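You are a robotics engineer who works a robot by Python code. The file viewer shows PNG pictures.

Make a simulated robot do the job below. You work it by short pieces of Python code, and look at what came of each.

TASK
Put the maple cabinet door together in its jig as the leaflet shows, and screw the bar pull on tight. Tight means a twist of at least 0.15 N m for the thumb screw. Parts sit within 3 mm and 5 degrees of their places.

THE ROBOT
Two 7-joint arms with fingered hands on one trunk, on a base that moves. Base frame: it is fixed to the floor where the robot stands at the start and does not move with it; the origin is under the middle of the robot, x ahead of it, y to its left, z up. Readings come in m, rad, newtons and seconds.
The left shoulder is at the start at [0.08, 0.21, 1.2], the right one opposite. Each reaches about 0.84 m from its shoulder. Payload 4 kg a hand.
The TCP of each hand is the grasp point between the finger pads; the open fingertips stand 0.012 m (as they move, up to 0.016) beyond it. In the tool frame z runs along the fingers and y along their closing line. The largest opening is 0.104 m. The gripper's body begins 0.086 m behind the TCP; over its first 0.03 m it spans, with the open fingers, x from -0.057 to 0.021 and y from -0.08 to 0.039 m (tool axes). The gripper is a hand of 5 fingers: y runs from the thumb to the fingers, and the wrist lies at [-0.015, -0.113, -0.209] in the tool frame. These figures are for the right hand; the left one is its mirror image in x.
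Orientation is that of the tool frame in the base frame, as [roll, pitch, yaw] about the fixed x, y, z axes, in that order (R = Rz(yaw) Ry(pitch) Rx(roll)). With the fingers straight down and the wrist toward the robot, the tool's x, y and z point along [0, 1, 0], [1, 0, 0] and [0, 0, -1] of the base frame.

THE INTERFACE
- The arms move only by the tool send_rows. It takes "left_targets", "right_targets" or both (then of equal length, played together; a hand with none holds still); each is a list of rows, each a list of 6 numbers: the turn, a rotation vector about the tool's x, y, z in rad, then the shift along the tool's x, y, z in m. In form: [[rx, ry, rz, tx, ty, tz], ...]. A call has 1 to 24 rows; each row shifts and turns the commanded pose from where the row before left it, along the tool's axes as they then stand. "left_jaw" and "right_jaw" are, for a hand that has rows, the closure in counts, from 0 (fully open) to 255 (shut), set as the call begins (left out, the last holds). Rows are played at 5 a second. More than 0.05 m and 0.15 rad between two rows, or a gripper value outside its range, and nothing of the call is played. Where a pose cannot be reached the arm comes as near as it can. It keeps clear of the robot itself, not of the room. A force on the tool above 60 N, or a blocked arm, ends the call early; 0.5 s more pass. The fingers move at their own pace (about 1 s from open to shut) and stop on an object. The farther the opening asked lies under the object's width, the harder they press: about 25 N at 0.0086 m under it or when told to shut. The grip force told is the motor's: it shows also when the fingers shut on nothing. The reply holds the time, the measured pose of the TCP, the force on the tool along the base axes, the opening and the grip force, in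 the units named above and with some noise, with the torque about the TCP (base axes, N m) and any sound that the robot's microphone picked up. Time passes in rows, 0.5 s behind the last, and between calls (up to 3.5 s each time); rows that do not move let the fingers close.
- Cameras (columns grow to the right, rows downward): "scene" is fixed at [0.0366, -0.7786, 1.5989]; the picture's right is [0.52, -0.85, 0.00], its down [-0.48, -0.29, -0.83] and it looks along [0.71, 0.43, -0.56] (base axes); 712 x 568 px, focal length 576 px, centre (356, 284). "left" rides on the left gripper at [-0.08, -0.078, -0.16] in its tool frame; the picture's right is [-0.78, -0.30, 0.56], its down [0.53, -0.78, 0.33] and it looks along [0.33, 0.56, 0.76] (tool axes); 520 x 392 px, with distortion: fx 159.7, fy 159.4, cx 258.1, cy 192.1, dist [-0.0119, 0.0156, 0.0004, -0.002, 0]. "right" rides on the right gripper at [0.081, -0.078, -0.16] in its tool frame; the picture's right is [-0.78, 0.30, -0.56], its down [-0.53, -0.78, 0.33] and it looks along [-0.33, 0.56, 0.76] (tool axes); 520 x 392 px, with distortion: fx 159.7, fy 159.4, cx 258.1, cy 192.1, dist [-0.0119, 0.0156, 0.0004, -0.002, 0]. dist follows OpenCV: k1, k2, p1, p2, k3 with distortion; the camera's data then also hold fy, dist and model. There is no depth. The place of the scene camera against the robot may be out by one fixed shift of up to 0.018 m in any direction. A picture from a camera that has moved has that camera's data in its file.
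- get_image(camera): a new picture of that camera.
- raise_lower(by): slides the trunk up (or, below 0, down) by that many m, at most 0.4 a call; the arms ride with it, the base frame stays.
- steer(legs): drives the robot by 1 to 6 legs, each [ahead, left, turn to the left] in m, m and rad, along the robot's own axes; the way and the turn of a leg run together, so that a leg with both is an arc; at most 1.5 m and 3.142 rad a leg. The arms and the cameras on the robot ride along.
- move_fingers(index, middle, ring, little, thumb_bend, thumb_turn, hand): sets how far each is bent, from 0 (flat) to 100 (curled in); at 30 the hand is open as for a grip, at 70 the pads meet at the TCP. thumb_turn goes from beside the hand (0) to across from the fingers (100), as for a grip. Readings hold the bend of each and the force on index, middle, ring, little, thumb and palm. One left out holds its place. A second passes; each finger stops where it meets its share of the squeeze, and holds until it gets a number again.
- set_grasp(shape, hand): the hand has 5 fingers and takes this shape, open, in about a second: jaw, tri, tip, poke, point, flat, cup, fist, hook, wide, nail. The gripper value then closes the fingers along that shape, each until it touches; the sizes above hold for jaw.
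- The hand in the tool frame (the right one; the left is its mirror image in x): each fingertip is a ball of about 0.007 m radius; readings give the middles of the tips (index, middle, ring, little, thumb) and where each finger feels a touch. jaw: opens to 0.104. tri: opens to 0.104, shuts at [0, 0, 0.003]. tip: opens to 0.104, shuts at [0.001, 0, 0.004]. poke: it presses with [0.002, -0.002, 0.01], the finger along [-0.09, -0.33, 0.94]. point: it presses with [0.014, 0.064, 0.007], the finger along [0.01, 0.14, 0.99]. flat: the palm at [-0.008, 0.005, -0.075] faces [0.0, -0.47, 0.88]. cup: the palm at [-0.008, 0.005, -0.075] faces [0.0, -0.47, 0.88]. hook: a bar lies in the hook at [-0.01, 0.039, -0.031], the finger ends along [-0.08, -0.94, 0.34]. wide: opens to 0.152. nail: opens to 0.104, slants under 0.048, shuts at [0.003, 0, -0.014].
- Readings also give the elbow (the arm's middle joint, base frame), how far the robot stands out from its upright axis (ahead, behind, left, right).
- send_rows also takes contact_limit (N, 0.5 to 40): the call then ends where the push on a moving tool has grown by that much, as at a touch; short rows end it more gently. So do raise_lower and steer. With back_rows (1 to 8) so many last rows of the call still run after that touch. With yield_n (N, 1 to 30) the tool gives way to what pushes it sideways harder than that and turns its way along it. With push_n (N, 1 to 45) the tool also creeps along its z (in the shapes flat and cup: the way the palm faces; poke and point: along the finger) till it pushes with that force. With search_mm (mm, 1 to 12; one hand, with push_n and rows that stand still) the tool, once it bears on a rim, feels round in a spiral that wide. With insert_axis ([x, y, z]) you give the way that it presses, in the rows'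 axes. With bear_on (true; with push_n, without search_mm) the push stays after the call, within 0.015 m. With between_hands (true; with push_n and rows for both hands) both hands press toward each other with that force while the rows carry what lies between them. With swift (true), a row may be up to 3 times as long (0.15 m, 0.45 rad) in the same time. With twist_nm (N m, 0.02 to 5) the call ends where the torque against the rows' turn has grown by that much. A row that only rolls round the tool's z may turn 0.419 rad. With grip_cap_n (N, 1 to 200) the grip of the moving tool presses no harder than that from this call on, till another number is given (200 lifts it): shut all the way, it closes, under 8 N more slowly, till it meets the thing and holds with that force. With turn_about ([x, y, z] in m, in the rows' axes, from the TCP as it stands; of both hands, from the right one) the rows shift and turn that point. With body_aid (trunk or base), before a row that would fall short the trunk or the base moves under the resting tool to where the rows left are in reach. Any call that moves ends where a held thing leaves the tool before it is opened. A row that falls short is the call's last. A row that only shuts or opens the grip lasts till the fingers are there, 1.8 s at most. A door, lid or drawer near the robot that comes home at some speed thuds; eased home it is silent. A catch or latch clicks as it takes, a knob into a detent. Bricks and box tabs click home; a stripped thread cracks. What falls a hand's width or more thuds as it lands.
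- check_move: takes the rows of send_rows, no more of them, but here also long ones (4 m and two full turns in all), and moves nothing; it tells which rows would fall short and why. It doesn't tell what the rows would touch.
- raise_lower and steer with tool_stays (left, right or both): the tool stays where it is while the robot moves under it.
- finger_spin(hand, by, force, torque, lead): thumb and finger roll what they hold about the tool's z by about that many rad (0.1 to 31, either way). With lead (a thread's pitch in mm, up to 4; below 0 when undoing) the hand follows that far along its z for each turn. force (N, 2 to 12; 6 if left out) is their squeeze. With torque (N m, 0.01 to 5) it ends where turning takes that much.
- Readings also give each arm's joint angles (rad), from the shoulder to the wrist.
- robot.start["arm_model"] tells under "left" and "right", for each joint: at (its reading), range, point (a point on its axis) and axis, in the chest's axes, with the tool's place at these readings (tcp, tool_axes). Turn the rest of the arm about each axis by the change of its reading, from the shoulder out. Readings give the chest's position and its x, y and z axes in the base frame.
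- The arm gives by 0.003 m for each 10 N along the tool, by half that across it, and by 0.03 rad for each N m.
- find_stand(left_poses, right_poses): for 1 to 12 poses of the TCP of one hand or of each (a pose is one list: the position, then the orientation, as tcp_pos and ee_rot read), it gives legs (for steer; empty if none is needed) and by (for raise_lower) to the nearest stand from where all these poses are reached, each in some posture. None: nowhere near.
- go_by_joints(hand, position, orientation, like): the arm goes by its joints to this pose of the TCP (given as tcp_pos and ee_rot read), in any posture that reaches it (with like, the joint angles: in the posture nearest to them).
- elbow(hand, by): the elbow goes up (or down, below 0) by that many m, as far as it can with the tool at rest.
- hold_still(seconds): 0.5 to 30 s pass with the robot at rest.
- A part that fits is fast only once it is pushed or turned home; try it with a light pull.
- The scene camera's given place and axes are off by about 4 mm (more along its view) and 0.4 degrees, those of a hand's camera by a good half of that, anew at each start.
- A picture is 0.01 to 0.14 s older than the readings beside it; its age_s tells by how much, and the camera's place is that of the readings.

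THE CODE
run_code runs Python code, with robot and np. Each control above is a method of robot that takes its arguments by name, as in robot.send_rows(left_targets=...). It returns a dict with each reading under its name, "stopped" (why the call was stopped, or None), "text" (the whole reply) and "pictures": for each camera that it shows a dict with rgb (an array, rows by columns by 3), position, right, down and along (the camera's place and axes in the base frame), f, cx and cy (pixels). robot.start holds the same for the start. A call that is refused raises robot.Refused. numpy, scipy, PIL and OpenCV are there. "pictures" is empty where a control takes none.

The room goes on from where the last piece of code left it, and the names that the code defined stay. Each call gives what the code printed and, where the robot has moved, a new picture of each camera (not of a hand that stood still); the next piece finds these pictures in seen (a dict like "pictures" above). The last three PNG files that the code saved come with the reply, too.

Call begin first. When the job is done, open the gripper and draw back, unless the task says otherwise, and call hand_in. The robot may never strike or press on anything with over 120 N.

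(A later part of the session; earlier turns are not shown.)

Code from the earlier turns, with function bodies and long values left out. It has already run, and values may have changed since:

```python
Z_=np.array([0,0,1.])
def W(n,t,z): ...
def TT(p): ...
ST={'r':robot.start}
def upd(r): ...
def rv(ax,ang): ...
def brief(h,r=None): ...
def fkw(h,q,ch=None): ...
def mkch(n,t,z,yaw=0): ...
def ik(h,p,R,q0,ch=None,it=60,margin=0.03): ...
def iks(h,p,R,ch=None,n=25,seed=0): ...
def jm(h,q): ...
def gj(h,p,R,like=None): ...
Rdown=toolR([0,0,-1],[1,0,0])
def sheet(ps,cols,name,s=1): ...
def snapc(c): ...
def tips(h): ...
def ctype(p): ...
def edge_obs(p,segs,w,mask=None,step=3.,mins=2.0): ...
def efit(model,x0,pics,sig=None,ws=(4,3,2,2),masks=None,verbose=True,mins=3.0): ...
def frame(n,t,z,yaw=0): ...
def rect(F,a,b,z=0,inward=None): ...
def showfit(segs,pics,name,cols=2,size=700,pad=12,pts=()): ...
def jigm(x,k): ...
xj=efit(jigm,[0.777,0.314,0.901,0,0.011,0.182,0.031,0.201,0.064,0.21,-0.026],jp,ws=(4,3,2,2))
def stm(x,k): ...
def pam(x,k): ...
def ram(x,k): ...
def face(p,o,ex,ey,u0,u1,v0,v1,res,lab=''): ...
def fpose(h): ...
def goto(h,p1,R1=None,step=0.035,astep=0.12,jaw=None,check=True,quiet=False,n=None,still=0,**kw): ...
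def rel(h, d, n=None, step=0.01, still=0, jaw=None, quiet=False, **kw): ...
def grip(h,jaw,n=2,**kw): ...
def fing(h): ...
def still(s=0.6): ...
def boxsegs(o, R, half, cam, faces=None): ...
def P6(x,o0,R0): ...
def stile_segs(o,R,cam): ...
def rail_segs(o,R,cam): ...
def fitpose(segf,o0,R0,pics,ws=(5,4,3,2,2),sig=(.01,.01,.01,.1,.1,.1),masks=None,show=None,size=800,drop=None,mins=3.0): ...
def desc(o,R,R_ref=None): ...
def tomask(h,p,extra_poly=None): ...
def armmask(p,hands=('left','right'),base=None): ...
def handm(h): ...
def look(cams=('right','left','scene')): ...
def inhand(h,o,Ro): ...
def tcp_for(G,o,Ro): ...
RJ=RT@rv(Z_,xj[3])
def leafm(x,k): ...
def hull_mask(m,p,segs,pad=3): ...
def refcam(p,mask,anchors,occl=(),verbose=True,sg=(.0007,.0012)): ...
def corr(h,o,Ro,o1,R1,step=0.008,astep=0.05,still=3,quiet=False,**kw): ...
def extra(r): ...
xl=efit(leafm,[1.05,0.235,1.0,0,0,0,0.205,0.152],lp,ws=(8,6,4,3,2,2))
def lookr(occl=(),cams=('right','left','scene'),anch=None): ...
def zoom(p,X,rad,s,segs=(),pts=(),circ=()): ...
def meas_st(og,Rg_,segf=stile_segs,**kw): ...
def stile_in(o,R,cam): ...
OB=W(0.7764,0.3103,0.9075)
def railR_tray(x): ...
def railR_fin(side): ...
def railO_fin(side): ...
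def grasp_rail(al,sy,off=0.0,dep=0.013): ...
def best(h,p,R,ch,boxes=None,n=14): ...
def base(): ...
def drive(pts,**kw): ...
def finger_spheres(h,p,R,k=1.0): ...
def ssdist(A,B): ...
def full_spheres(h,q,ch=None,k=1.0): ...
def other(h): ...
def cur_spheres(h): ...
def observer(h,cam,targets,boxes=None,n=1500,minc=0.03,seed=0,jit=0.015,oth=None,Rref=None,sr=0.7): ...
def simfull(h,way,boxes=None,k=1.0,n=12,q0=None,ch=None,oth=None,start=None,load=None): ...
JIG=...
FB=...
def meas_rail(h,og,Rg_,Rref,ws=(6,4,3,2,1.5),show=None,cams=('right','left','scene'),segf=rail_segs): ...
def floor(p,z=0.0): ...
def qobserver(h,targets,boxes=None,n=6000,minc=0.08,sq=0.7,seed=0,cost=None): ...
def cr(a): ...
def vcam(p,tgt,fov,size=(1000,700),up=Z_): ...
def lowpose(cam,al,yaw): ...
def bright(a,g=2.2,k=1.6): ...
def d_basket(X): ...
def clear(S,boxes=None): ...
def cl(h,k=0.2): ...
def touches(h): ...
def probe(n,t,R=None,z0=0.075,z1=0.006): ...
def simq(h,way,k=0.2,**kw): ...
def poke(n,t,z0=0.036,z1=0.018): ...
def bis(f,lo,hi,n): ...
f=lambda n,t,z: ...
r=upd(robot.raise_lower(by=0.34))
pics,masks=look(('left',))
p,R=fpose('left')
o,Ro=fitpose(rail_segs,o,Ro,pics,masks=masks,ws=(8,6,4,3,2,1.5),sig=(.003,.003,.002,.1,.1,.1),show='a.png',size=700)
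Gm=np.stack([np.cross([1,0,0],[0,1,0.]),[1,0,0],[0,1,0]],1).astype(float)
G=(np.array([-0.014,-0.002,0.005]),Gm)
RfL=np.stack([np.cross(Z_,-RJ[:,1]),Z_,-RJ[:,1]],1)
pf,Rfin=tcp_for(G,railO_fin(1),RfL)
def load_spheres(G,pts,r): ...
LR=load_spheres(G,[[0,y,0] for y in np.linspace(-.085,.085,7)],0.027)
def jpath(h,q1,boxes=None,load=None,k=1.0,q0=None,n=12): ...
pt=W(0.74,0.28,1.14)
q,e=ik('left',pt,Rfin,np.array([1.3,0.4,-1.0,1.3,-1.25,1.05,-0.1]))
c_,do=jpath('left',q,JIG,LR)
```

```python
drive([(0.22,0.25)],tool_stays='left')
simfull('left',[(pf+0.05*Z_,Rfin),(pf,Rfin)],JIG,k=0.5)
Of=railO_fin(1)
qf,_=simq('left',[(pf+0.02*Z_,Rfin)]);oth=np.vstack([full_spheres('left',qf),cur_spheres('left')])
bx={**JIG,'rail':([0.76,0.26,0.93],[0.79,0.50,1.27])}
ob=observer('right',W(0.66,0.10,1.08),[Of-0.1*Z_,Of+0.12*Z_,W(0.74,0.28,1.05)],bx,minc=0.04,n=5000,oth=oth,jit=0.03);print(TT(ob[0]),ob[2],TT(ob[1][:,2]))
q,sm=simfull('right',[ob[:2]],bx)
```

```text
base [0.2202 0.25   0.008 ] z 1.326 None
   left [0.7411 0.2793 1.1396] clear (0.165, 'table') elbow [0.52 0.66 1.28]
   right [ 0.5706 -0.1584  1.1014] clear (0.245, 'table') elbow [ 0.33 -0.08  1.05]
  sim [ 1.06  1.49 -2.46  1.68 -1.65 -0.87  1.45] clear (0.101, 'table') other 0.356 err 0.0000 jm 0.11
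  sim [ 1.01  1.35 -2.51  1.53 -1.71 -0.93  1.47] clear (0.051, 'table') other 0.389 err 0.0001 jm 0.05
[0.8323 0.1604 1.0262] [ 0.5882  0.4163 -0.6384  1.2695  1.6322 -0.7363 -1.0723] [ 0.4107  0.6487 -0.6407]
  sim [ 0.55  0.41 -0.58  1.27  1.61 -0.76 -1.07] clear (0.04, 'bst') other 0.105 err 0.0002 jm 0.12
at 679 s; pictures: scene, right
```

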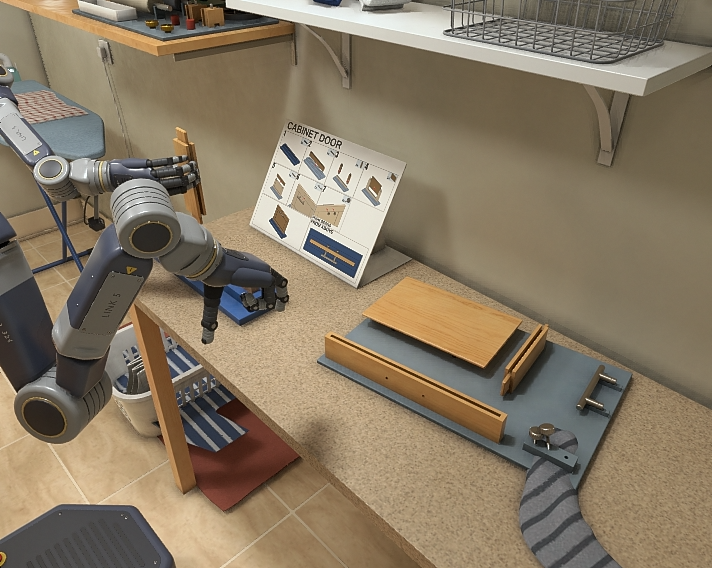

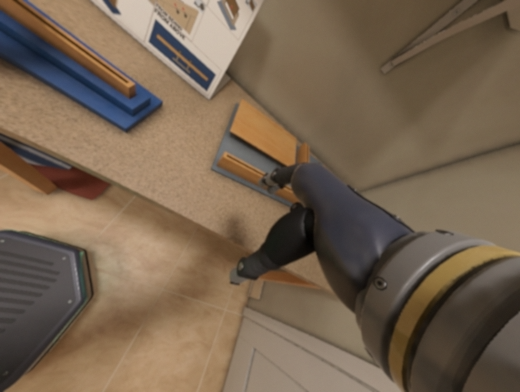

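```python
goto('right',ob[0]+W(-0.05,-0.03,0.05),ob[1]);goto('right',ob[0],ob[1],step=0.02,still=2)
def rail_segs(o,R,cam):
    S=boxsegs(o,R,[0.0099,0.0795,0.025],cam);c=R.T@(cam-o)
    S+=[(o+R@[s*.003,-.08,.025],o+R@[s*.003,.08,.025],R@[s,0,0]) if c[2]>0.035 else None for s in(1,-1)]
    for s in(1,-1):
        T=boxsegs(o+R@[0,s*0.092,0],R,[0.003,0.0122,0.016],cam)
        for i,t in enumerate(T):
            if t is not None and s*c[1]<0.08:
                ya,yb=s*(R.T@(t[0]-o))[1],s*(R.T@(t[1]-o))[1]
                if max(ya,yb)<0.1:T[i]=None
                elif min(ya,yb)<0.1:
                    a,b=(t[0],t[1]) if ya<yb else (t[1],t[0]);T[i]=(a+(b-a)*0.45,b)
        S+=T
    return S
p,R=fpose('left');o,Ro=meas_rail('left',p+R@G[0],R@G[1],RfL,show='a.png',ws=(5,4,3,2,1.5))
```

```text
right T [0.7829 0.1331 1.0761] z [ 0.406  0.647 -0.645] y [0.673 0.266 0.69 ] F [ 1.1  0.5 -0.4] M [-0.01 -0.03  0.03] op 0.102 gf 0.1 | stop: None
right T [0.8307 0.1596 1.0275] z [ 0.412  0.65  -0.638] y [0.67  0.259 0.696] F [-0.4 -0.5 -0.2] M [-0.03  0.01  0.01] op 0.102 gf 0.0 | stop: None
  > left_mean force (n t z) [ 0.04 -0.23 -1.19]
  > right_mean force (n t z) [ 0.35 -0.45 -0.34]
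  refcam [-0.7  0.9 -0.7 -0.1  0.2  0.1] 589 0.21
  refcam [-0.6 -0.1  1.8 -0.6 -2.8  0.2] 335 0.16
x [ 0.0016 -0.0011  0.0028  0.001  -0.0122 -0.0125] 
sd [0.0001 0.0002 0.0001 0.0046 0.0026 0.0028] {'right': (153, 0.38), 'left': (82, 0.37), 'scene': (98, 0.26)}
at [0.7462 0.2815 1.129 ] rot(deg, n t z) [ 0.09 -0.72 -0.5 ]
at 683 s; pictures: scene, right, a.png
```

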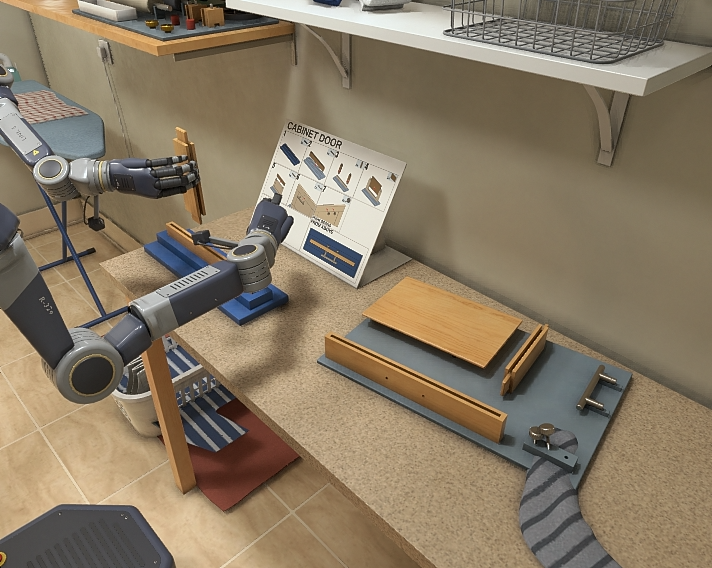

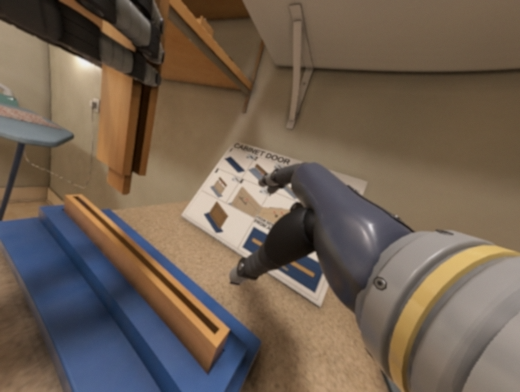

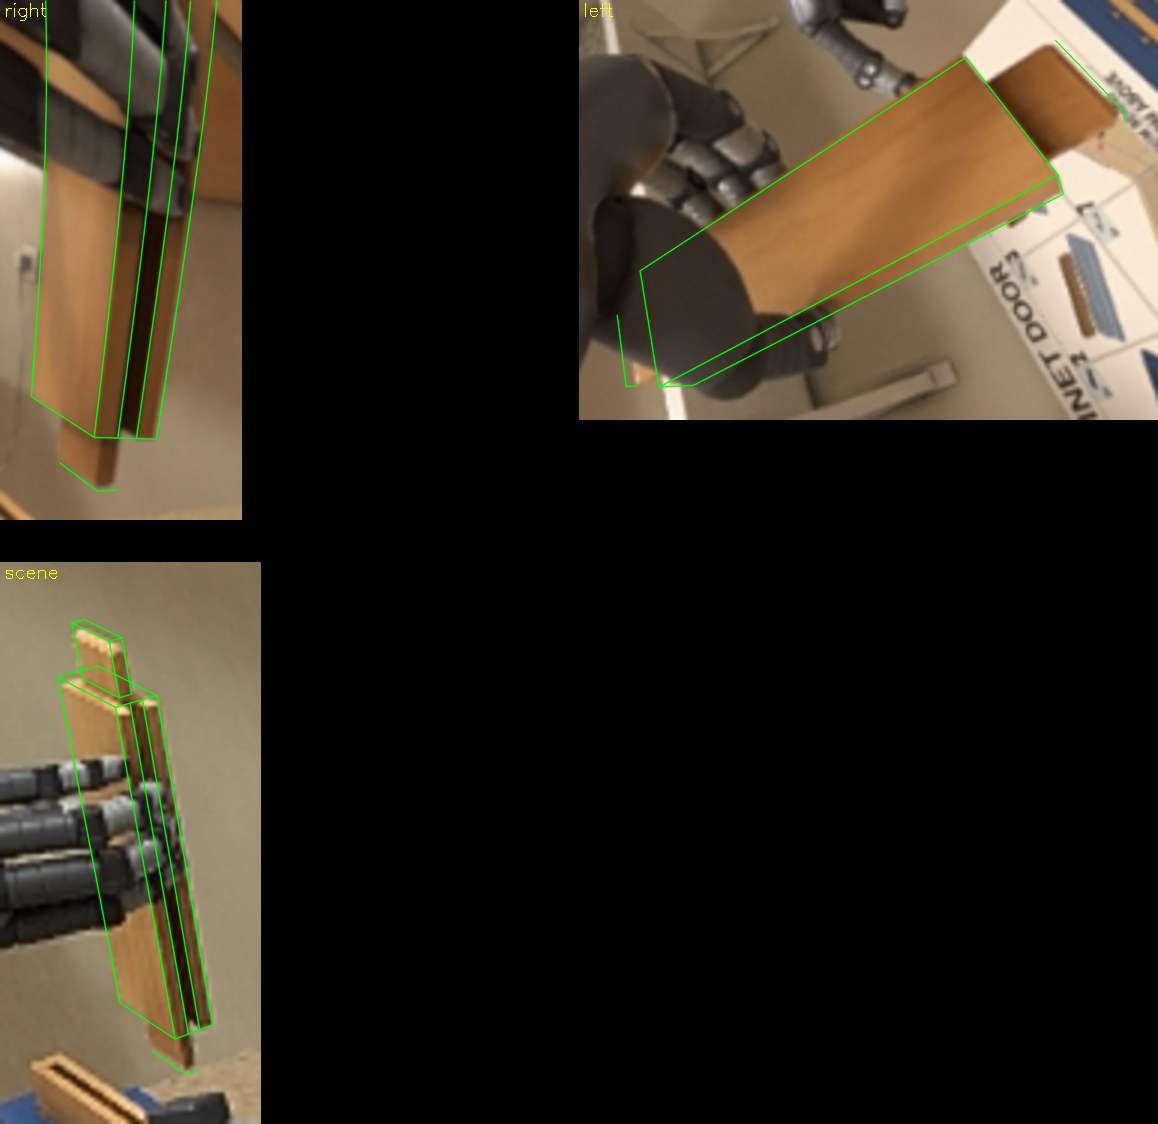

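```python
RD=dict(L=0.0785,tl=0.023,tw=0.016,w=0.025,th=0.0099)
def rail_segs(o,R,cam,D=None):
    D=D or RD;L=D['L'];S=boxsegs(o,R,[D['th'],L,D['w']],cam);c=R.T@(cam-o)
    S+=[(o+R@[s*.003,-L,D['w']],o+R@[s*.003,L,D['w']],R@[s,0,0]) if c[2]>0.035 else None for s in(1,-1)]
    for s in(1,-1):
        T=boxsegs(o+R@[0,s*(L+D['tl']/2),0],R,[0.003,D['tl']/2,D['tw']],cam)
        for i,t in enumerate(T):
            if t is not None and s*c[1]<0.08:
                ya,yb=s*(R.T@(t[0]-o))[1],s*(R.T@(t[1]-o))[1]
                if max(ya,yb)<0.09:T[i]=None
                elif min(ya,yb)<0.09:
                    a,b=(t[0],t[1]) if ya<yb else (t[1],t[0]);T[i]=(a+(b-a)*0.45,b)
        S+=T
    return S
pics,masks=lookr([(o,Ro,[.014,.108,.028])])
def mdl(x,k):
    oo,RR=P6(x,o,Ro);return rail_segs(oo,RR,pics[k]['position'],dict(L=x[6],tl=x[7],tw=x[8],w=x[9],th=0.0099))
x=efit(mdl,[0,0,-0.001,0,0,0,0.0785,0.023,0.016,0.025],pics,sig=[.003]*3+[.05]*3+[.003]*4,ws=(3,2,1.5,1.5),masks=masks)
showfit(lambda k:mdl(x,k),pics,'a.png',cols=3,size=700);o,Ro=P6(x,o,Ro);desc(o,Ro,RfL)
```

```text
refcam [-0.7  0.9 -0.7 -0.1  0.2  0.1] 598 0.21
  refcam [-0.6 -0.1  1.7 -0.6 -2.8  0.2] 333 0.16
x [-0.0002 -0.0005 -0.0017 -0.0023  0.0029 -0.0115  0.0782  0.0237  0.0157  0.0256] 
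sd [0.0001 0.0002 0.0003 0.0033 0.0021 0.0031 0.0003 0.0002 0.0003 0.0001] {'right': (166, 0.47), 'left': (87, 0.16), 'scene': (95, 0.18)}
at [0.746  0.2811 1.1273] rot(deg, n t z) [-0.04 -0.56 -1.16]
at 683 s; pictures: a.png
```

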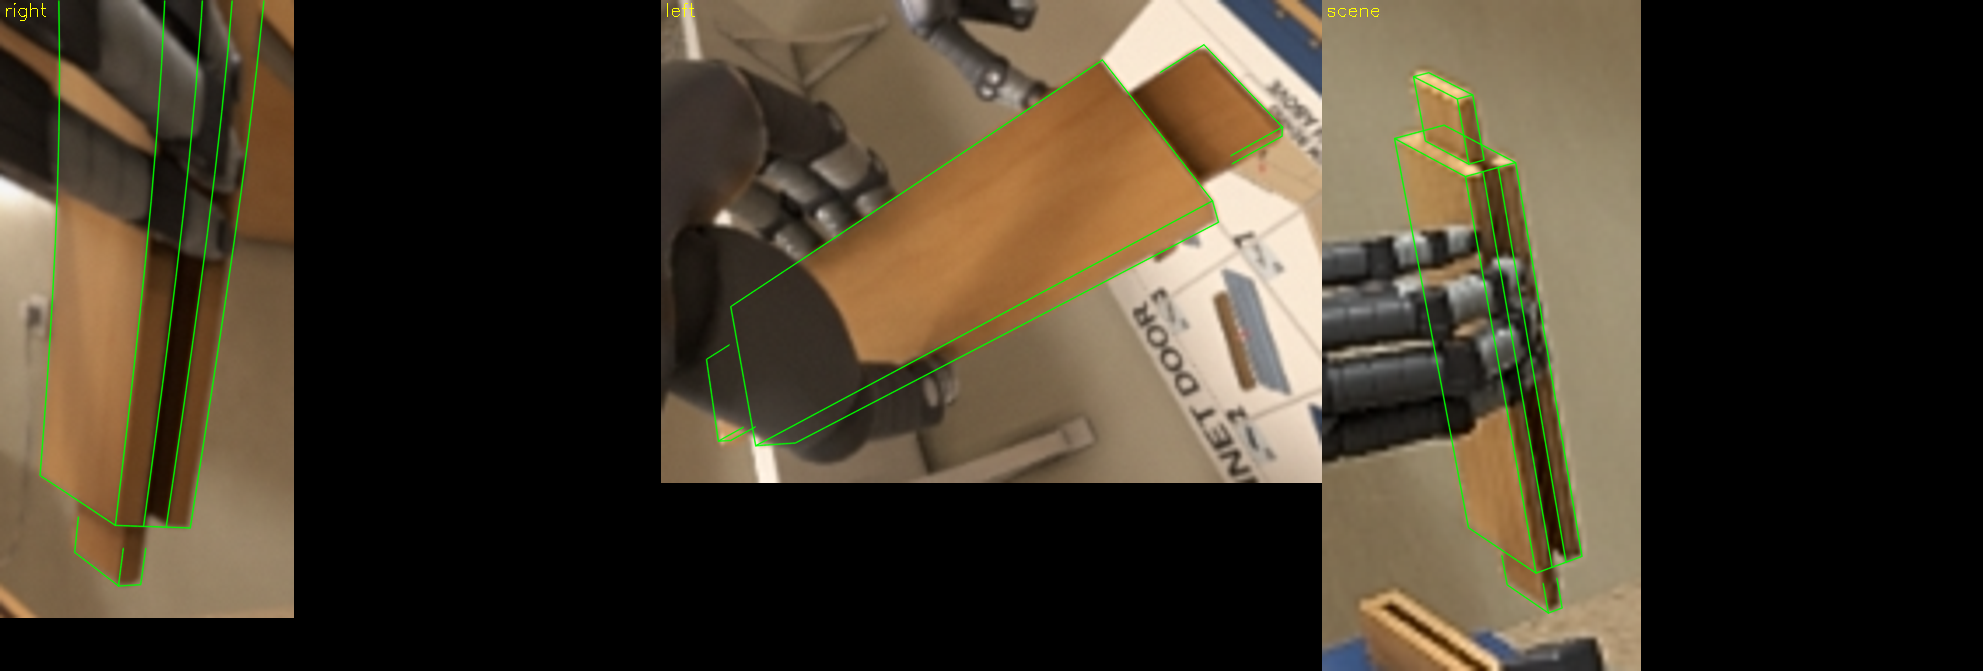

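```python
RD.update(L=0.0785,tl=0.0238,tw=0.0158,w=0.0252)
G=inhand('left',o,Ro)
def railO_fin(side): return OB+RJ@[0,side*0.155,0.025+0.0785]
Of=railO_fin(1)
og=Of+RJ@[0,-0.002,0.024+0.025];p1,R1=tcp_for(G,og,RfL)
drive([(0.22,0.32)],tool_stays='both')
simfull('left',[(p1,R1)],JIG,k=0.5)
r=goto('left',p1,R1,step=0.015,still=2)
def tipoff(o,Ro,Of):
    dn=-1 if Ro[2,1]>0 else 1
    print('tenon tip off (n,t,z over stile) mm',((RJ.T@(o+Ro@[0,dn*(RD['L']+RD['tl']),0]-Of)+[0,0,RD['L']])*1000).round(2),'centre off',((RJ.T@(o-Of))*1000).round(2))
o,Ro=meas_rail('left',og,RfL,RfL,ws=(3,2,1.5,1.5));tipoff(o,Ro,Of)
og=Of+RJ@[0,-0.002,0.024+0.005];corr('left',o,Ro,og,RfL,step=0.005)
o,Ro=meas_rail('left',og,RfL,RfL,ws=(3,2,1.5,1.5),show='a.png');tipoff(o,Ro,Of);fing('left')
```

```text
base [ 0.2196  0.3191 -0.005 ] z 1.3254 None
   left [0.741  0.2782 1.1395] clear (0.165, 'table') elbow [0.56 0.67 1.26]
   right [0.8318 0.16   1.0275] clear (0.155, 'table') elbow [0.38 0.04 1.05]
  sim [ 0.94  1.39 -2.38  1.76 -1.38 -0.83  1.13] clear (0.099, 'table') other 0.125 err 0.0000 jm 0.18
left T [0.7679 0.4625 1.0719] z [ 1.     0.028 -0.007] y [ 0.028 -1.    -0.003] F [ 0.1 -0.6 -1.1] M [ 0.02 -0.   -0.02] op 0.0417 gf 16.0 | stop: None
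  > left_mean force (n t z) [-0.    0.4  -1.12]
  refcam [-0.8 -1.   0.7  1.4  0.1 -0.3] 587 0.2
  refcam [-0.6  0.1  2.6 -0.5 -2.5  0.4] 427 0.26
x [-0.0011  0.0023  0.0009 -0.0093 -0.0252  0.0043] 
sd [0.0001 0.0002 0.0001 0.0044 0.0021 0.0045] {'right': (123, 0.49), 'left': (79, 0.3), 'scene': (87, 0.26)}
at [0.7751 0.4656 1.0609] rot(deg, n t z) [-0.53 -1.44  0.25]
tenon tip off (n,t,z over stile) mm [ 1.53 -0.65 26.15] centre off [-1.05  0.3  49.91]
left T [0.7696 0.4626 1.0521] z [ 0.999  0.018 -0.034] y [ 0.017 -1.    -0.014] F [ 0.2 -0.7 -0.8] M [ 0.   -0.01 -0.01] op 0.0416 gf 16.1 | stop: None
  > left_mean force (n t z) [ 0.15 -0.47 -1.42]
  refcam [-0.7 -1.1  0.7  1.3  0.2 -0.4] 568 0.2
  refcam [-1.8 -0.3 -0.  -0.9 -0.8 -1.3] 288 0.43
x [-0.0006  0.0002  0.0007  0.0055  0.0096 -0.0041] 
sd [0.0001 0.0002 0.0001 0.0046 0.0022 0.0048] {'right': (113, 0.41), 'left': (86, 0.25), 'scene': (89, 0.29)}
at [0.7756 0.4635 1.0407] rot(deg, n t z) [ 0.32  0.55 -0.23]
tenon tip off (n,t,z over stile) mm [-1.53 -1.25  5.91] centre off [-0.56 -1.82 29.7 ]
  fingers [10.4, 6.2, 2.2, 0.0, 15.7, 0.1] bend [54.0, 54.0, 53.0, 58.0, 55.0, 100.0] tips [[-5.3, 28.3, 3.7], [10.3, 28.3, 4.3], [28.1, 30.3, 1.4], [42.1, 24.6, -12.4], [-0.8, -31.7, 2.9]]
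at 690 s; pictures: scene, left, a.png
```

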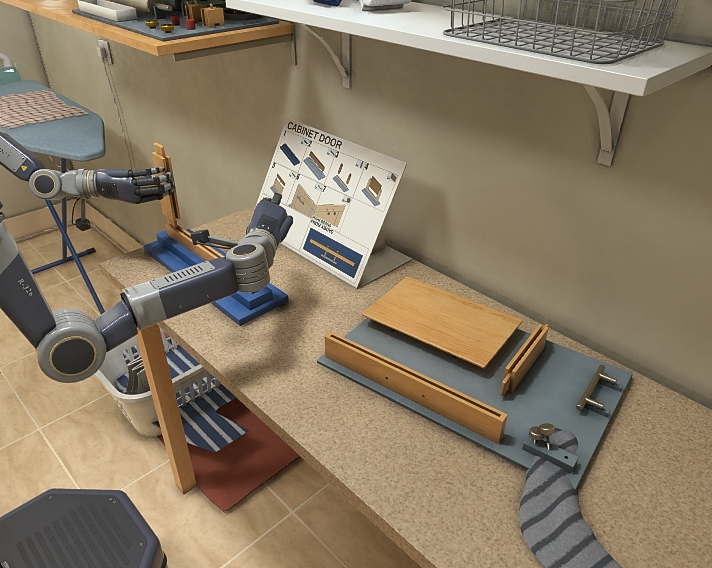

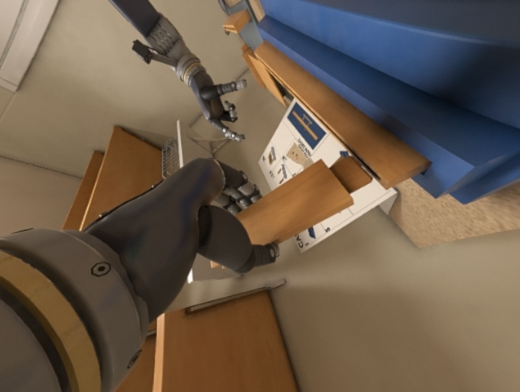

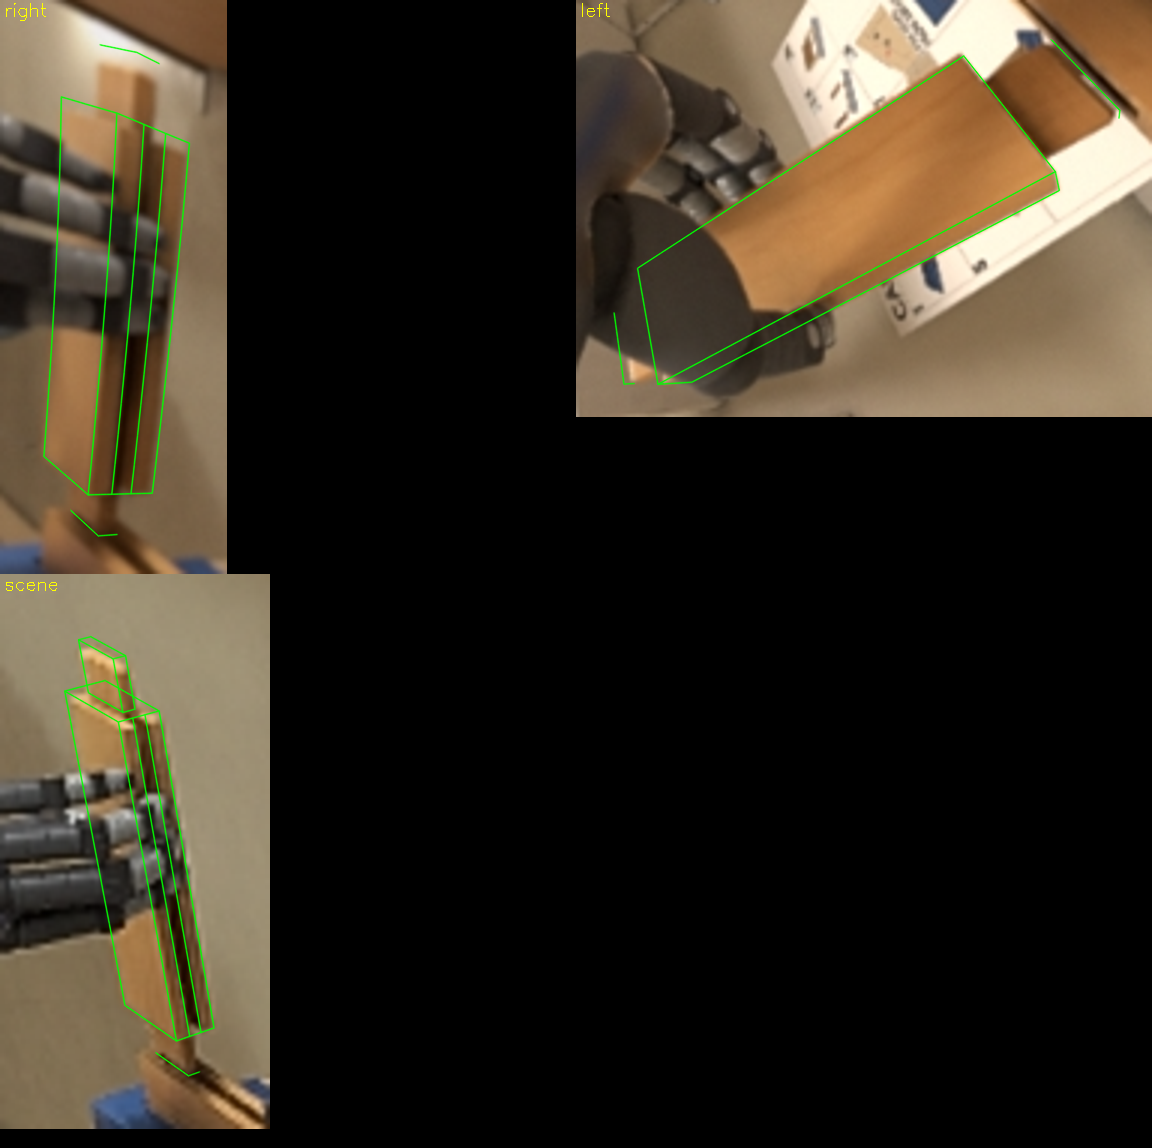

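```python
def anchors(cam):
    A=leafm(xl,0)
    S=boxsegs(OB+RJ@[0,0,0.0125],RJ,[0.0098,0.18,0.0125],cam);A+=[s for s in S if s is not None and max(s[0][2],s[1][2])>0.925]
    if cam[2]>0.99:A+=rect(FB,0.003,0.1715,0,-1)
    if cam[2]>0.98:A+=jigm(xj,0)[4:]
    else:
        for s in jigm(xj,0)[4:]:
            if max(TT(s[0])[0],TT(s[1])[0])<0.77:A.append(s)
    return A
def lookr(occl=(),cams=('right','left','scene'),extra_anch=None):
    pics,masks=look(cams)
    for c in cams:
        if c!='scene':pics[c]=refcam(pics[c],masks[c],anchors(pics[c]['position'])+(extra_anch(pics[c]['position']) if extra_anch else []),[boxsegs(o,R,hf,pics[c]['position']) for o,R,hf in occl])
    return pics,masks
def meas_rail(h,og,Rg_,Rref,ws=(6,4,3,2,1.5),show=None,cams=('right','left','scene'),segf=None):
    pics,masks=lookr([(og,Rg_,[.012,.103,.027])],cams=cams);ST['pics']=pics
    o,Ro=fitpose(segf or rail_segs,og,Rg_,pics,masks=masks,ws=ws,show=show,size=600,sig=(.004,.004,.004,.1,.1,.1));desc(o,Ro,Rref);return o,Ro
o,Ro=meas_rail('left',og,RfL,RfL,ws=(3,2,1.5,1.5),show='a.png');tipoff(o,Ro,Of)
mt=Of-RD['L']*Z_
sheet([vcam(ST['pics'][k],mt,0.09/np.linalg.norm(mt-ST['pics'][k]['position']),(500,500)) for k in('right','left','scene')],3,'b.png')
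```

```text
refcam [-0.7 -1.1  0.7  1.3  0.1 -0.3] 590 0.2
  refcam [ 0.1 -1.1  1.  -0.  -0.5 -0.5] 255 0.35
x [-0.0008 -0.0003 -0.0022  0.0075  0.0087 -0.0071] 
sd [0.0001 0.0002 0.0001 0.0038 0.0017 0.0046] {'right': (141, 0.42), 'left': (83, 0.17), 'scene': (86, 0.25)}
at [0.7753 0.463  1.0378] rot(deg, n t z) [ 0.43  0.5  -0.41]
tenon tip off (n,t,z over stile) mm [-1.73 -1.57  3.05] centre off [-0.84 -2.35 26.84]
at 690 s; pictures: a.png, b.png
```

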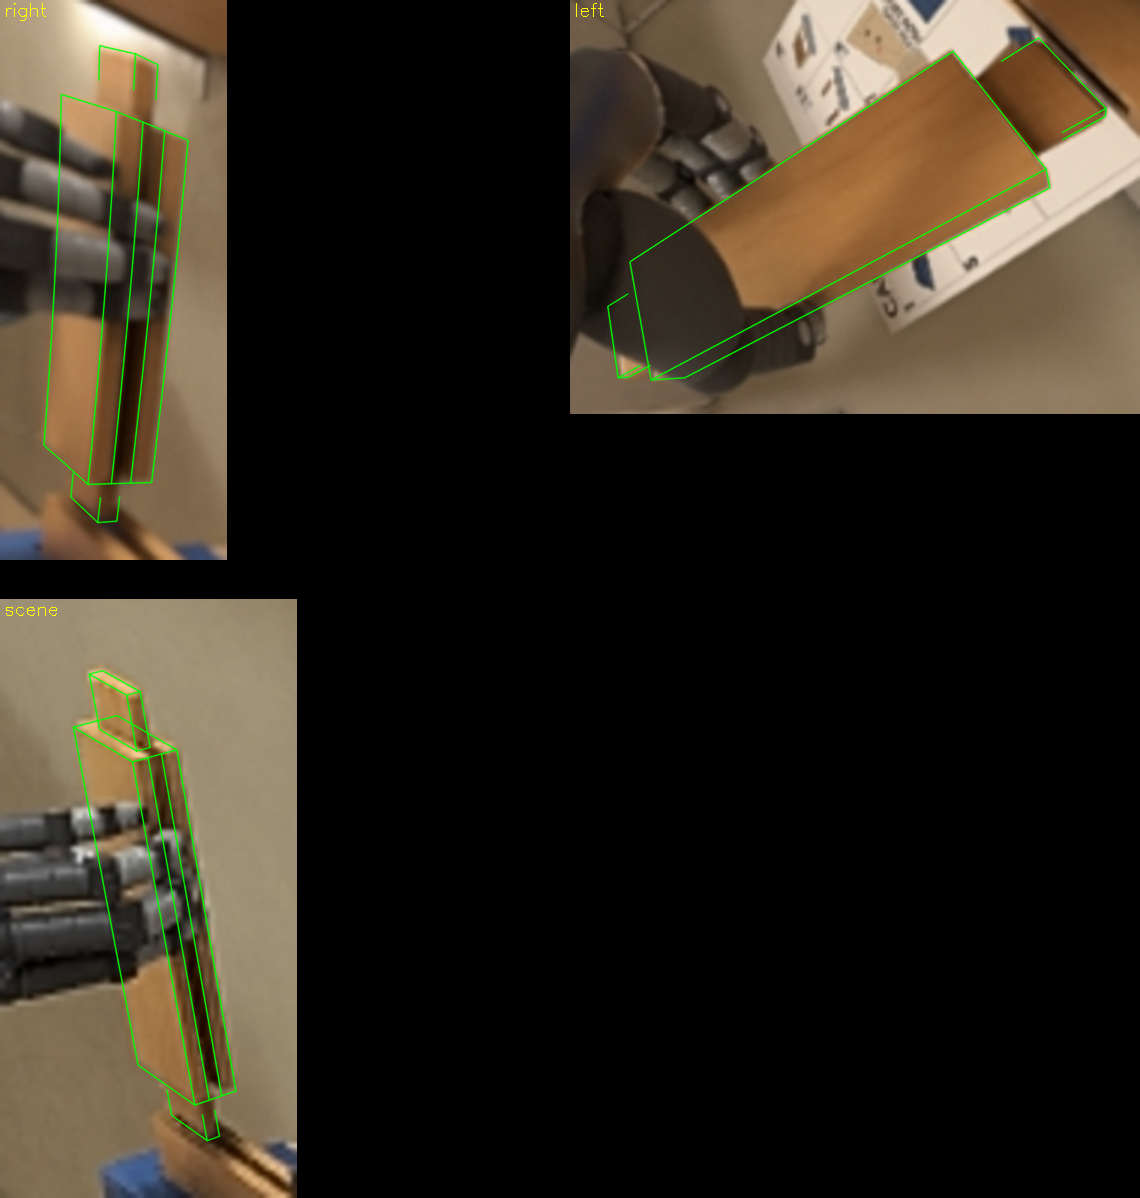

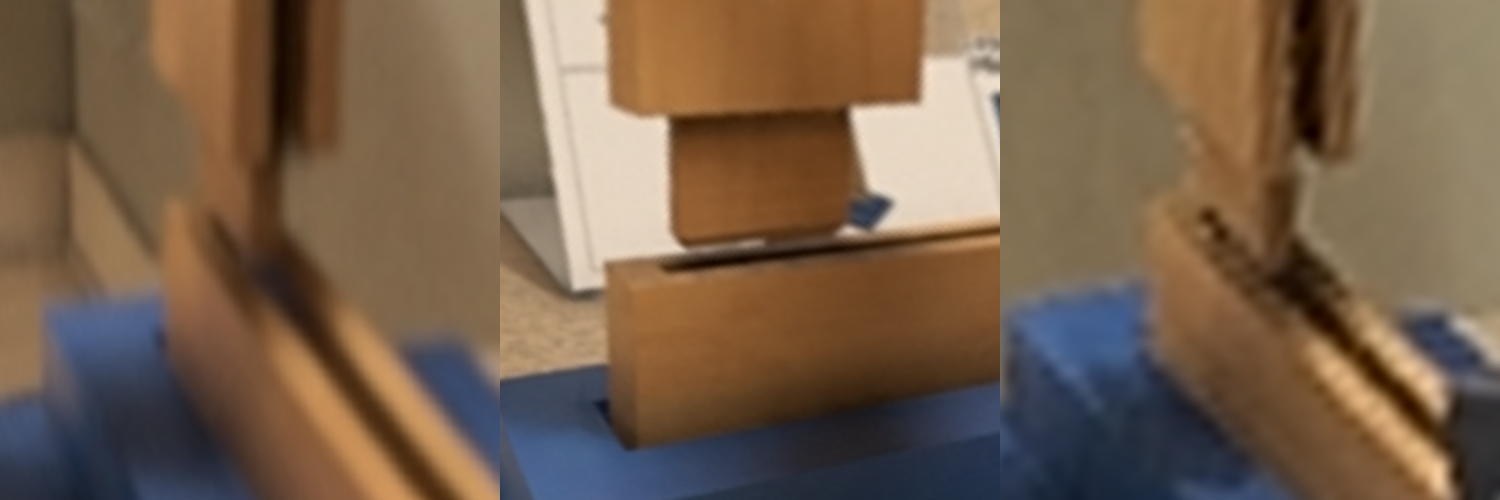

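```python
print(TT(o), tipoff(o,Ro,Of))
corr('left',o,Ro,Of+RJ@np.array([0,-0.001,0.027]),RfL)
og=Of+RJ@np.array([0,-0.001,0.027])
res=meas_rail('left',og,RfL,RfL,ws=(3,2,1.5,1.5),show='fit.png')
print(type(res),len(res))
o,Ro=res[0],res[1]
print(tipoff(o,Ro,Of))
```

```text
tenon tip off (n,t,z over stile) mm [-1.73 -1.57  3.05] centre off [-0.84 -2.35 26.84]
[0.7753 0.463  1.0378] None
left T [0.7708 0.4646 1.0518] z [ 0.999  0.028 -0.027] y [ 0.028 -1.    -0.005] F [ 0.2  1.1 -1.2] M [0.01 0.02 0.02] op 0.0416 gf 15.9 | stop: None
  > left_mean force (n t z) [ 0.2  -0.22 -0.76]
  refcam [-0.8 -1.   0.7  1.4  0.1 -0.3] 582 0.19
  refcam [-1.3  0.1  0.5 -1.1 -0.2  0.4] 363 0.51
x [ 0.0003 -0.0001  0.0025  0.002   0.0045  0.0055] 
sd [0.0001 0.0002 0.0001 0.0039 0.0018 0.0046] {'right': (133, 0.46), 'left': (97, 0.27), 'scene': (91, 0.24)}
at [0.7764 0.4642 1.0405] rot(deg, n t z) [0.11 0.26 0.32]
<class 'tuple'> 2
tenon tip off (n,t,z over stile) mm [-0.15 -0.92  5.73] centre off [ 0.31 -1.12 29.53]
None
at 691 s; pictures: scene, fit.png
```

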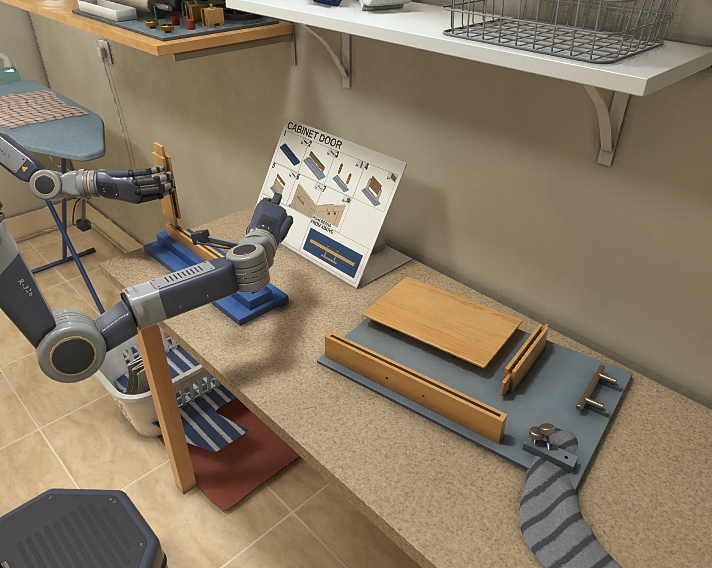

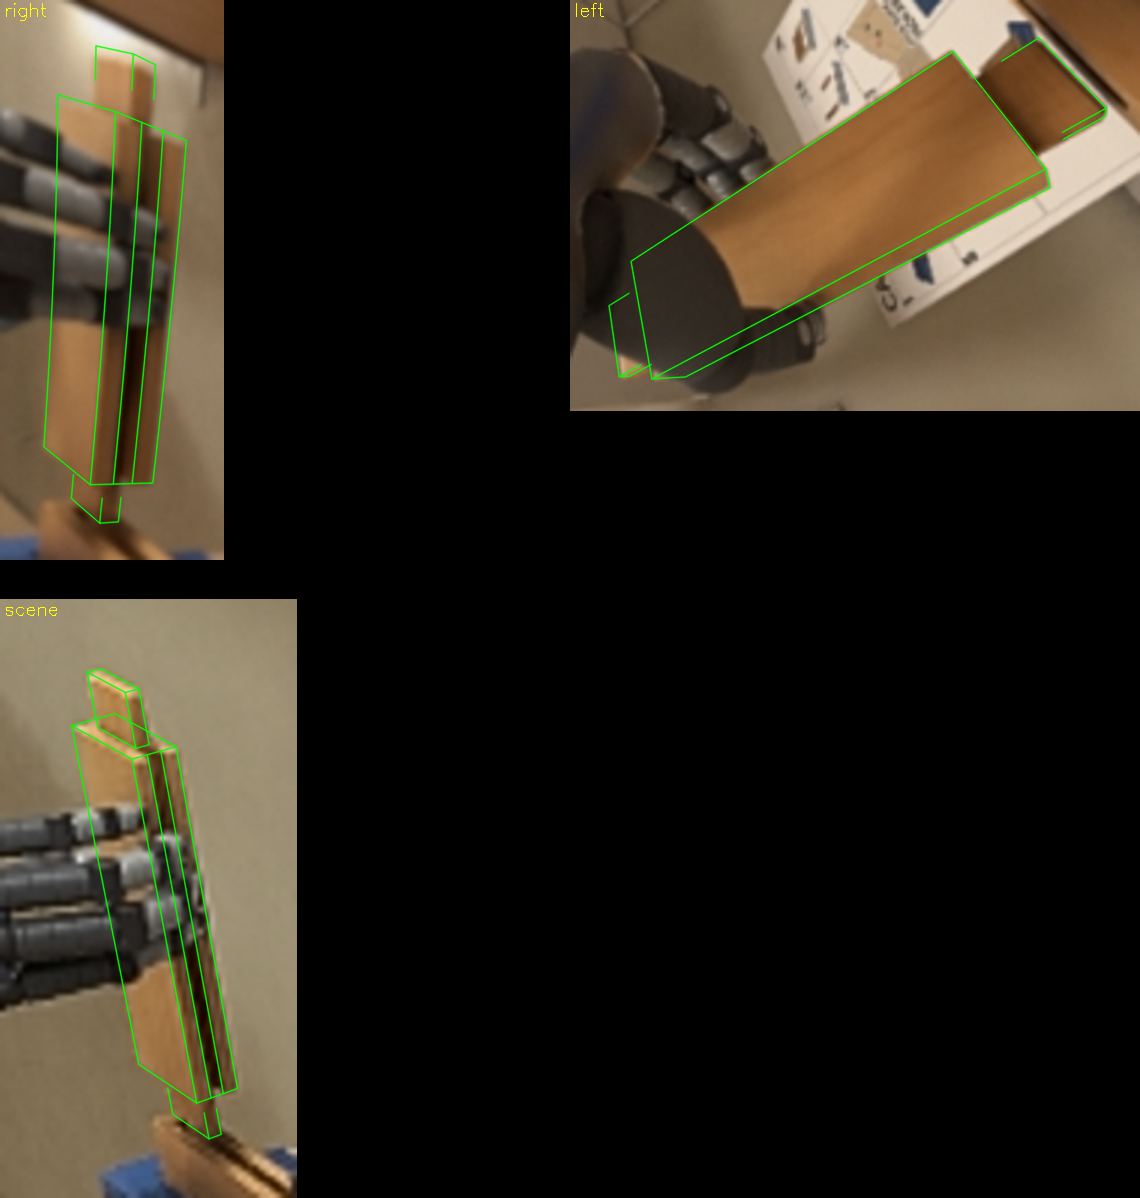

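```python
rel('left',[0.0001,0.0004,-0.011],step=0.002,still=2,contact_limit=4)
r=still(0.6)
o,Ro=meas_rail('left',o+np.array([0,0,-0.011]),Ro,RfL,ws=(3,2,1.5,1.5),show='fit.png')
tipoff(o,Ro,Of)
```

```text
left T [0.7713 0.4639 1.0414] z [ 0.999  0.028 -0.027] y [ 0.028 -1.    -0.005] F [-0.2 -0.6 -0.6] M [ 0.03  0.04 -0.03] op 0.0416 gf 16.0 | stop: None
  > left_mean force (n t z) [-0.2   0.31 -0.52]
  refcam [-0.8 -1.   0.7  1.3  0.1 -0.3] 570 0.2
  refcam [-0.1 -1.   0.4  0.6 -0.3  0. ] 128 0.33
x [ 0.0001  0.0002 -0.0008  0.0074 -0.0047 -0.0002] 
sd [0.0001 0.0003 0.0004 0.0044 0.0019 0.0046] {'right': (120, 0.35), 'left': (64, 0.37), 'scene': (84, 0.16)}
at [0.7765 0.4644 1.0288] rot(deg, n t z) [ 0.54 -0.02  0.3 ]
tenon tip off (n,t,z over stile) mm [ 0.44  0.06 -6.03] centre off [ 0.41 -0.89 17.76]
at 693 s; pictures: scene, left, fit.png
```

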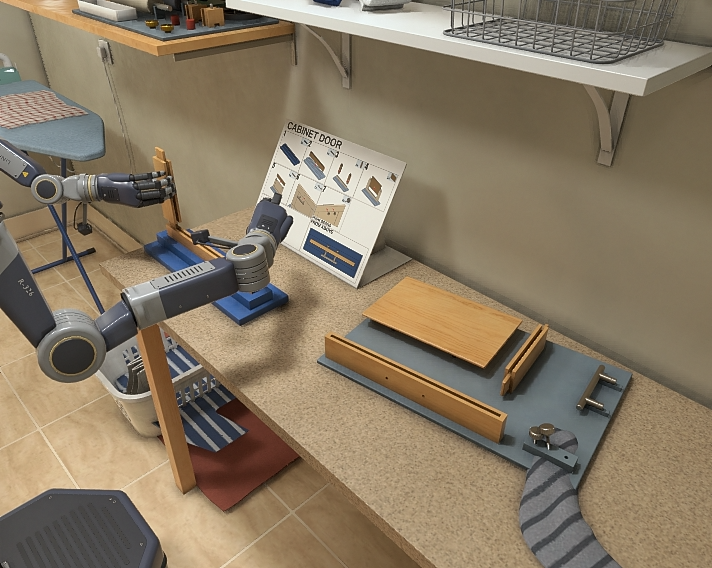

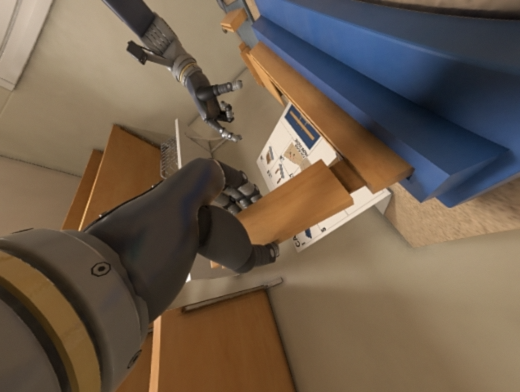

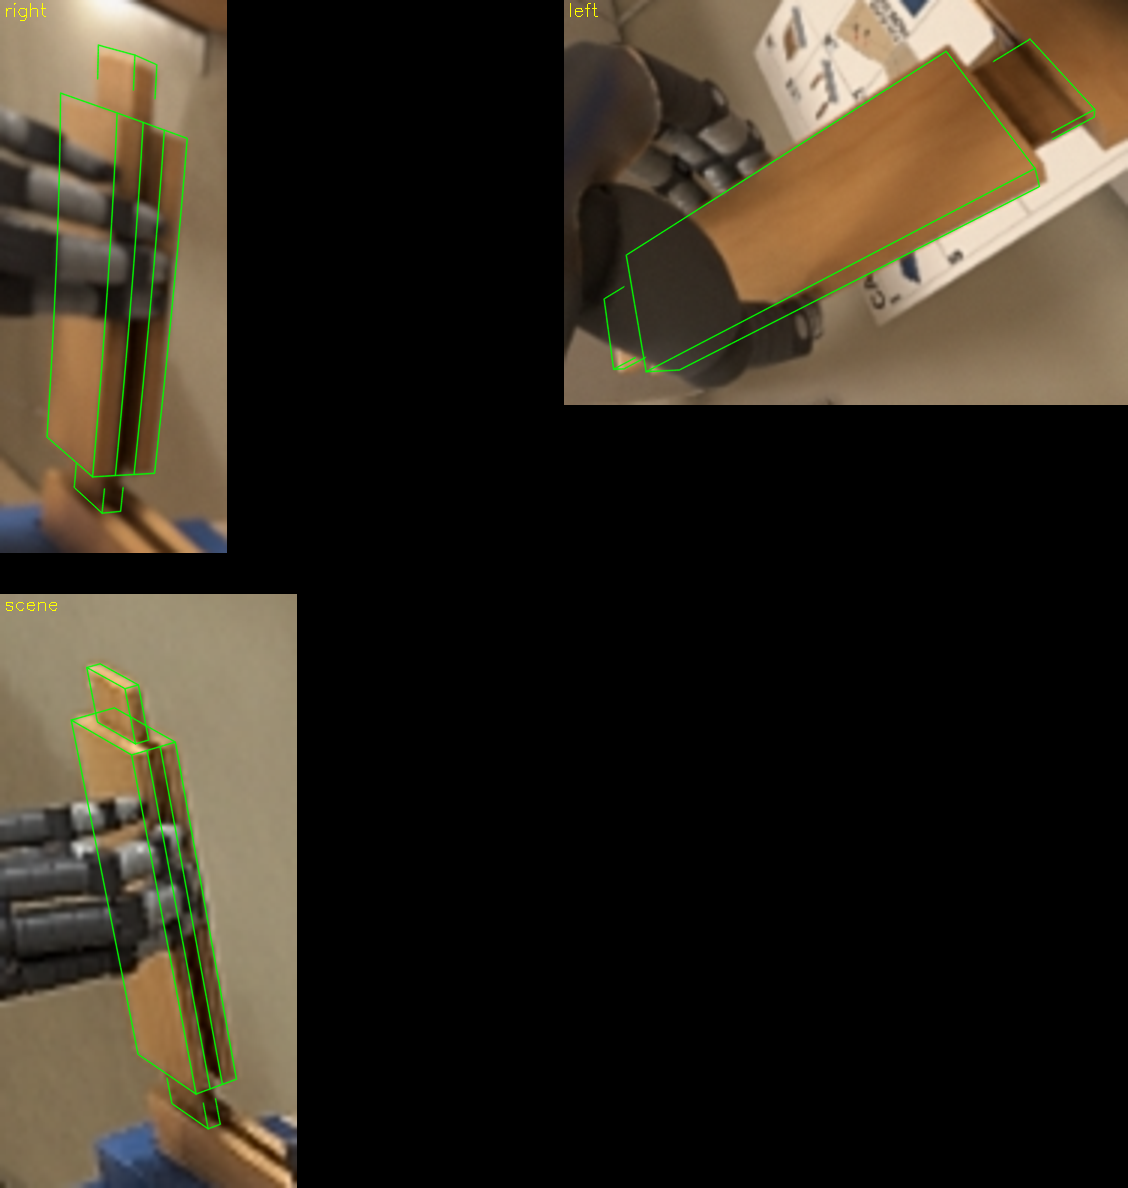

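```python
r=rel('left',[0,0,-0.012],step=0.002,still=2,contact_limit=5)
if r['stopped'] is None:
    r=rel('left',[0,0,-0.008],step=0.0015,still=2,contact_limit=6)
r=still(0.6); brief('left')
```

```text
left T [0.772  0.4629 1.03  ] z [ 0.999  0.029 -0.027] y [ 0.029 -1.    -0.006] F [-0.6  0.2 -1.1] M [ 0.03 -0.   -0.02] op 0.0423 gf 16.2 | stop: None
  > left_mean force (n t z) [-0.06  0.05 -0.92]
left T [0.7713 0.464  1.0232] z [ 0.999  0.027 -0.028] y [ 0.027 -1.    -0.003] F [-0.  -0.7  2.1] M [-0.06 -0.05  0.  ] op 0.0424 gf 16.2 | stop: None
  > left_mean force (n t z) [ 0.1  -0.58  2.01]
left T [0.7713 0.4639 1.023 ] z [ 0.999  0.029 -0.024] y [ 0.029 -1.    -0.001] F [ 0.3 -0.3  3.9] M [-0.08 -0.01 -0.01] op 0.0424 gf 15.3 | stop: None
at 698 s; pictures: scene, left
```

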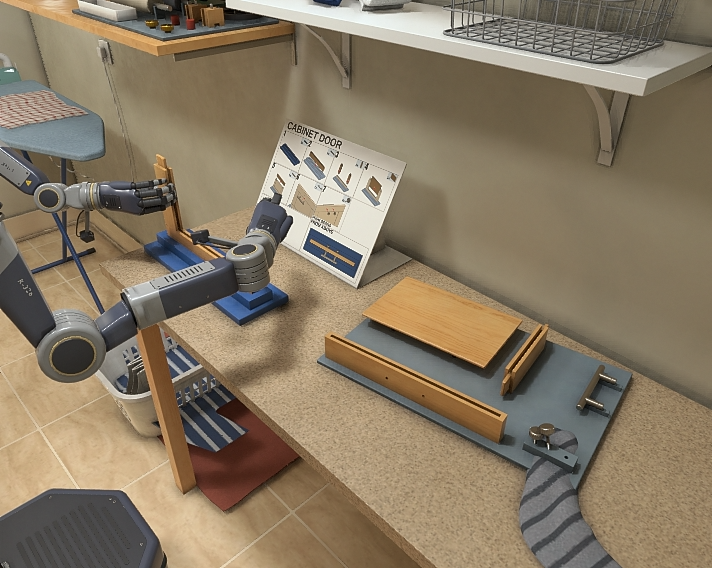

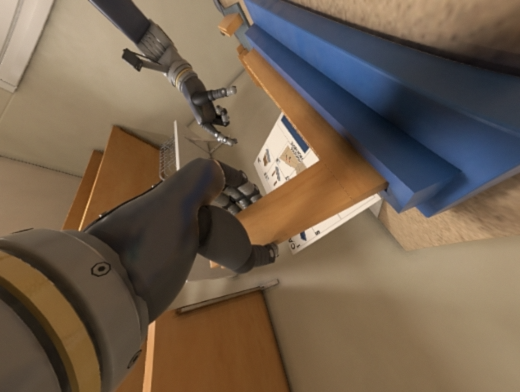

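```python
r=rel('left',[0,0,-0.003],step=0.001,still=3,contact_limit=7)
r=still(0.6); brief('left')
o,Ro=meas_rail('left',Of,RfL,RfL,ws=(3,2,1.5,1.5),show='fit.png')
tipoff(o,Ro,Of)
p=snapc('left')
print(type(p))
im=zoom(p,Of-np.array([0,0,0.078]),0.045,8)
print(type(im))
im.save('z.png') if hasattr(im,'save') else None
```

```text
left T [0.77   0.4646 1.0226] z [ 0.999  0.03  -0.021] y [ 0.03 -1.   -0.  ] F [0.1 0.5 6.7] M [-0.09 -0.02 -0.02] op 0.0427 gf 15.9 | stop: None
  > left_mean force (n t z) [-0.23  0.09  6.92]
left T [0.7699 0.4645 1.0228] z [ 0.999  0.03  -0.021] y [ 0.03 -1.   -0.  ] F [-0.6  0.2  8.6] M [-0.03  0.    0.  ] op 0.0424 gf 15.9 | stop: None
  refcam [-1.  -0.5  0.3  0.6 -1.  -1.3] 566 0.2
  refcam [-0.4 -0.3  1.1 -0.  -0.4 -0.2] 207 0.34
x [ 0.0004 -0.0001  0.      0.001  -0.0028  0.0025] 
sd [0.0001 0.0002 0.0001 0.0043 0.0018 0.0045] {'right': (137, 0.36), 'left': (79, 0.39), 'scene': (81, 0.18)}
at [0.7765 0.4652 1.011 ] rot(deg, n t z) [ 0.06 -0.16  0.14]
tenon tip off (n,t,z over stile) mm [  0.67  -0.01 -23.79] centre off [ 0.39 -0.12  0.01]
<class 'dict'>
<class 'numpy.ndarray'>
at 700 s; pictures: scene, fit.png
```

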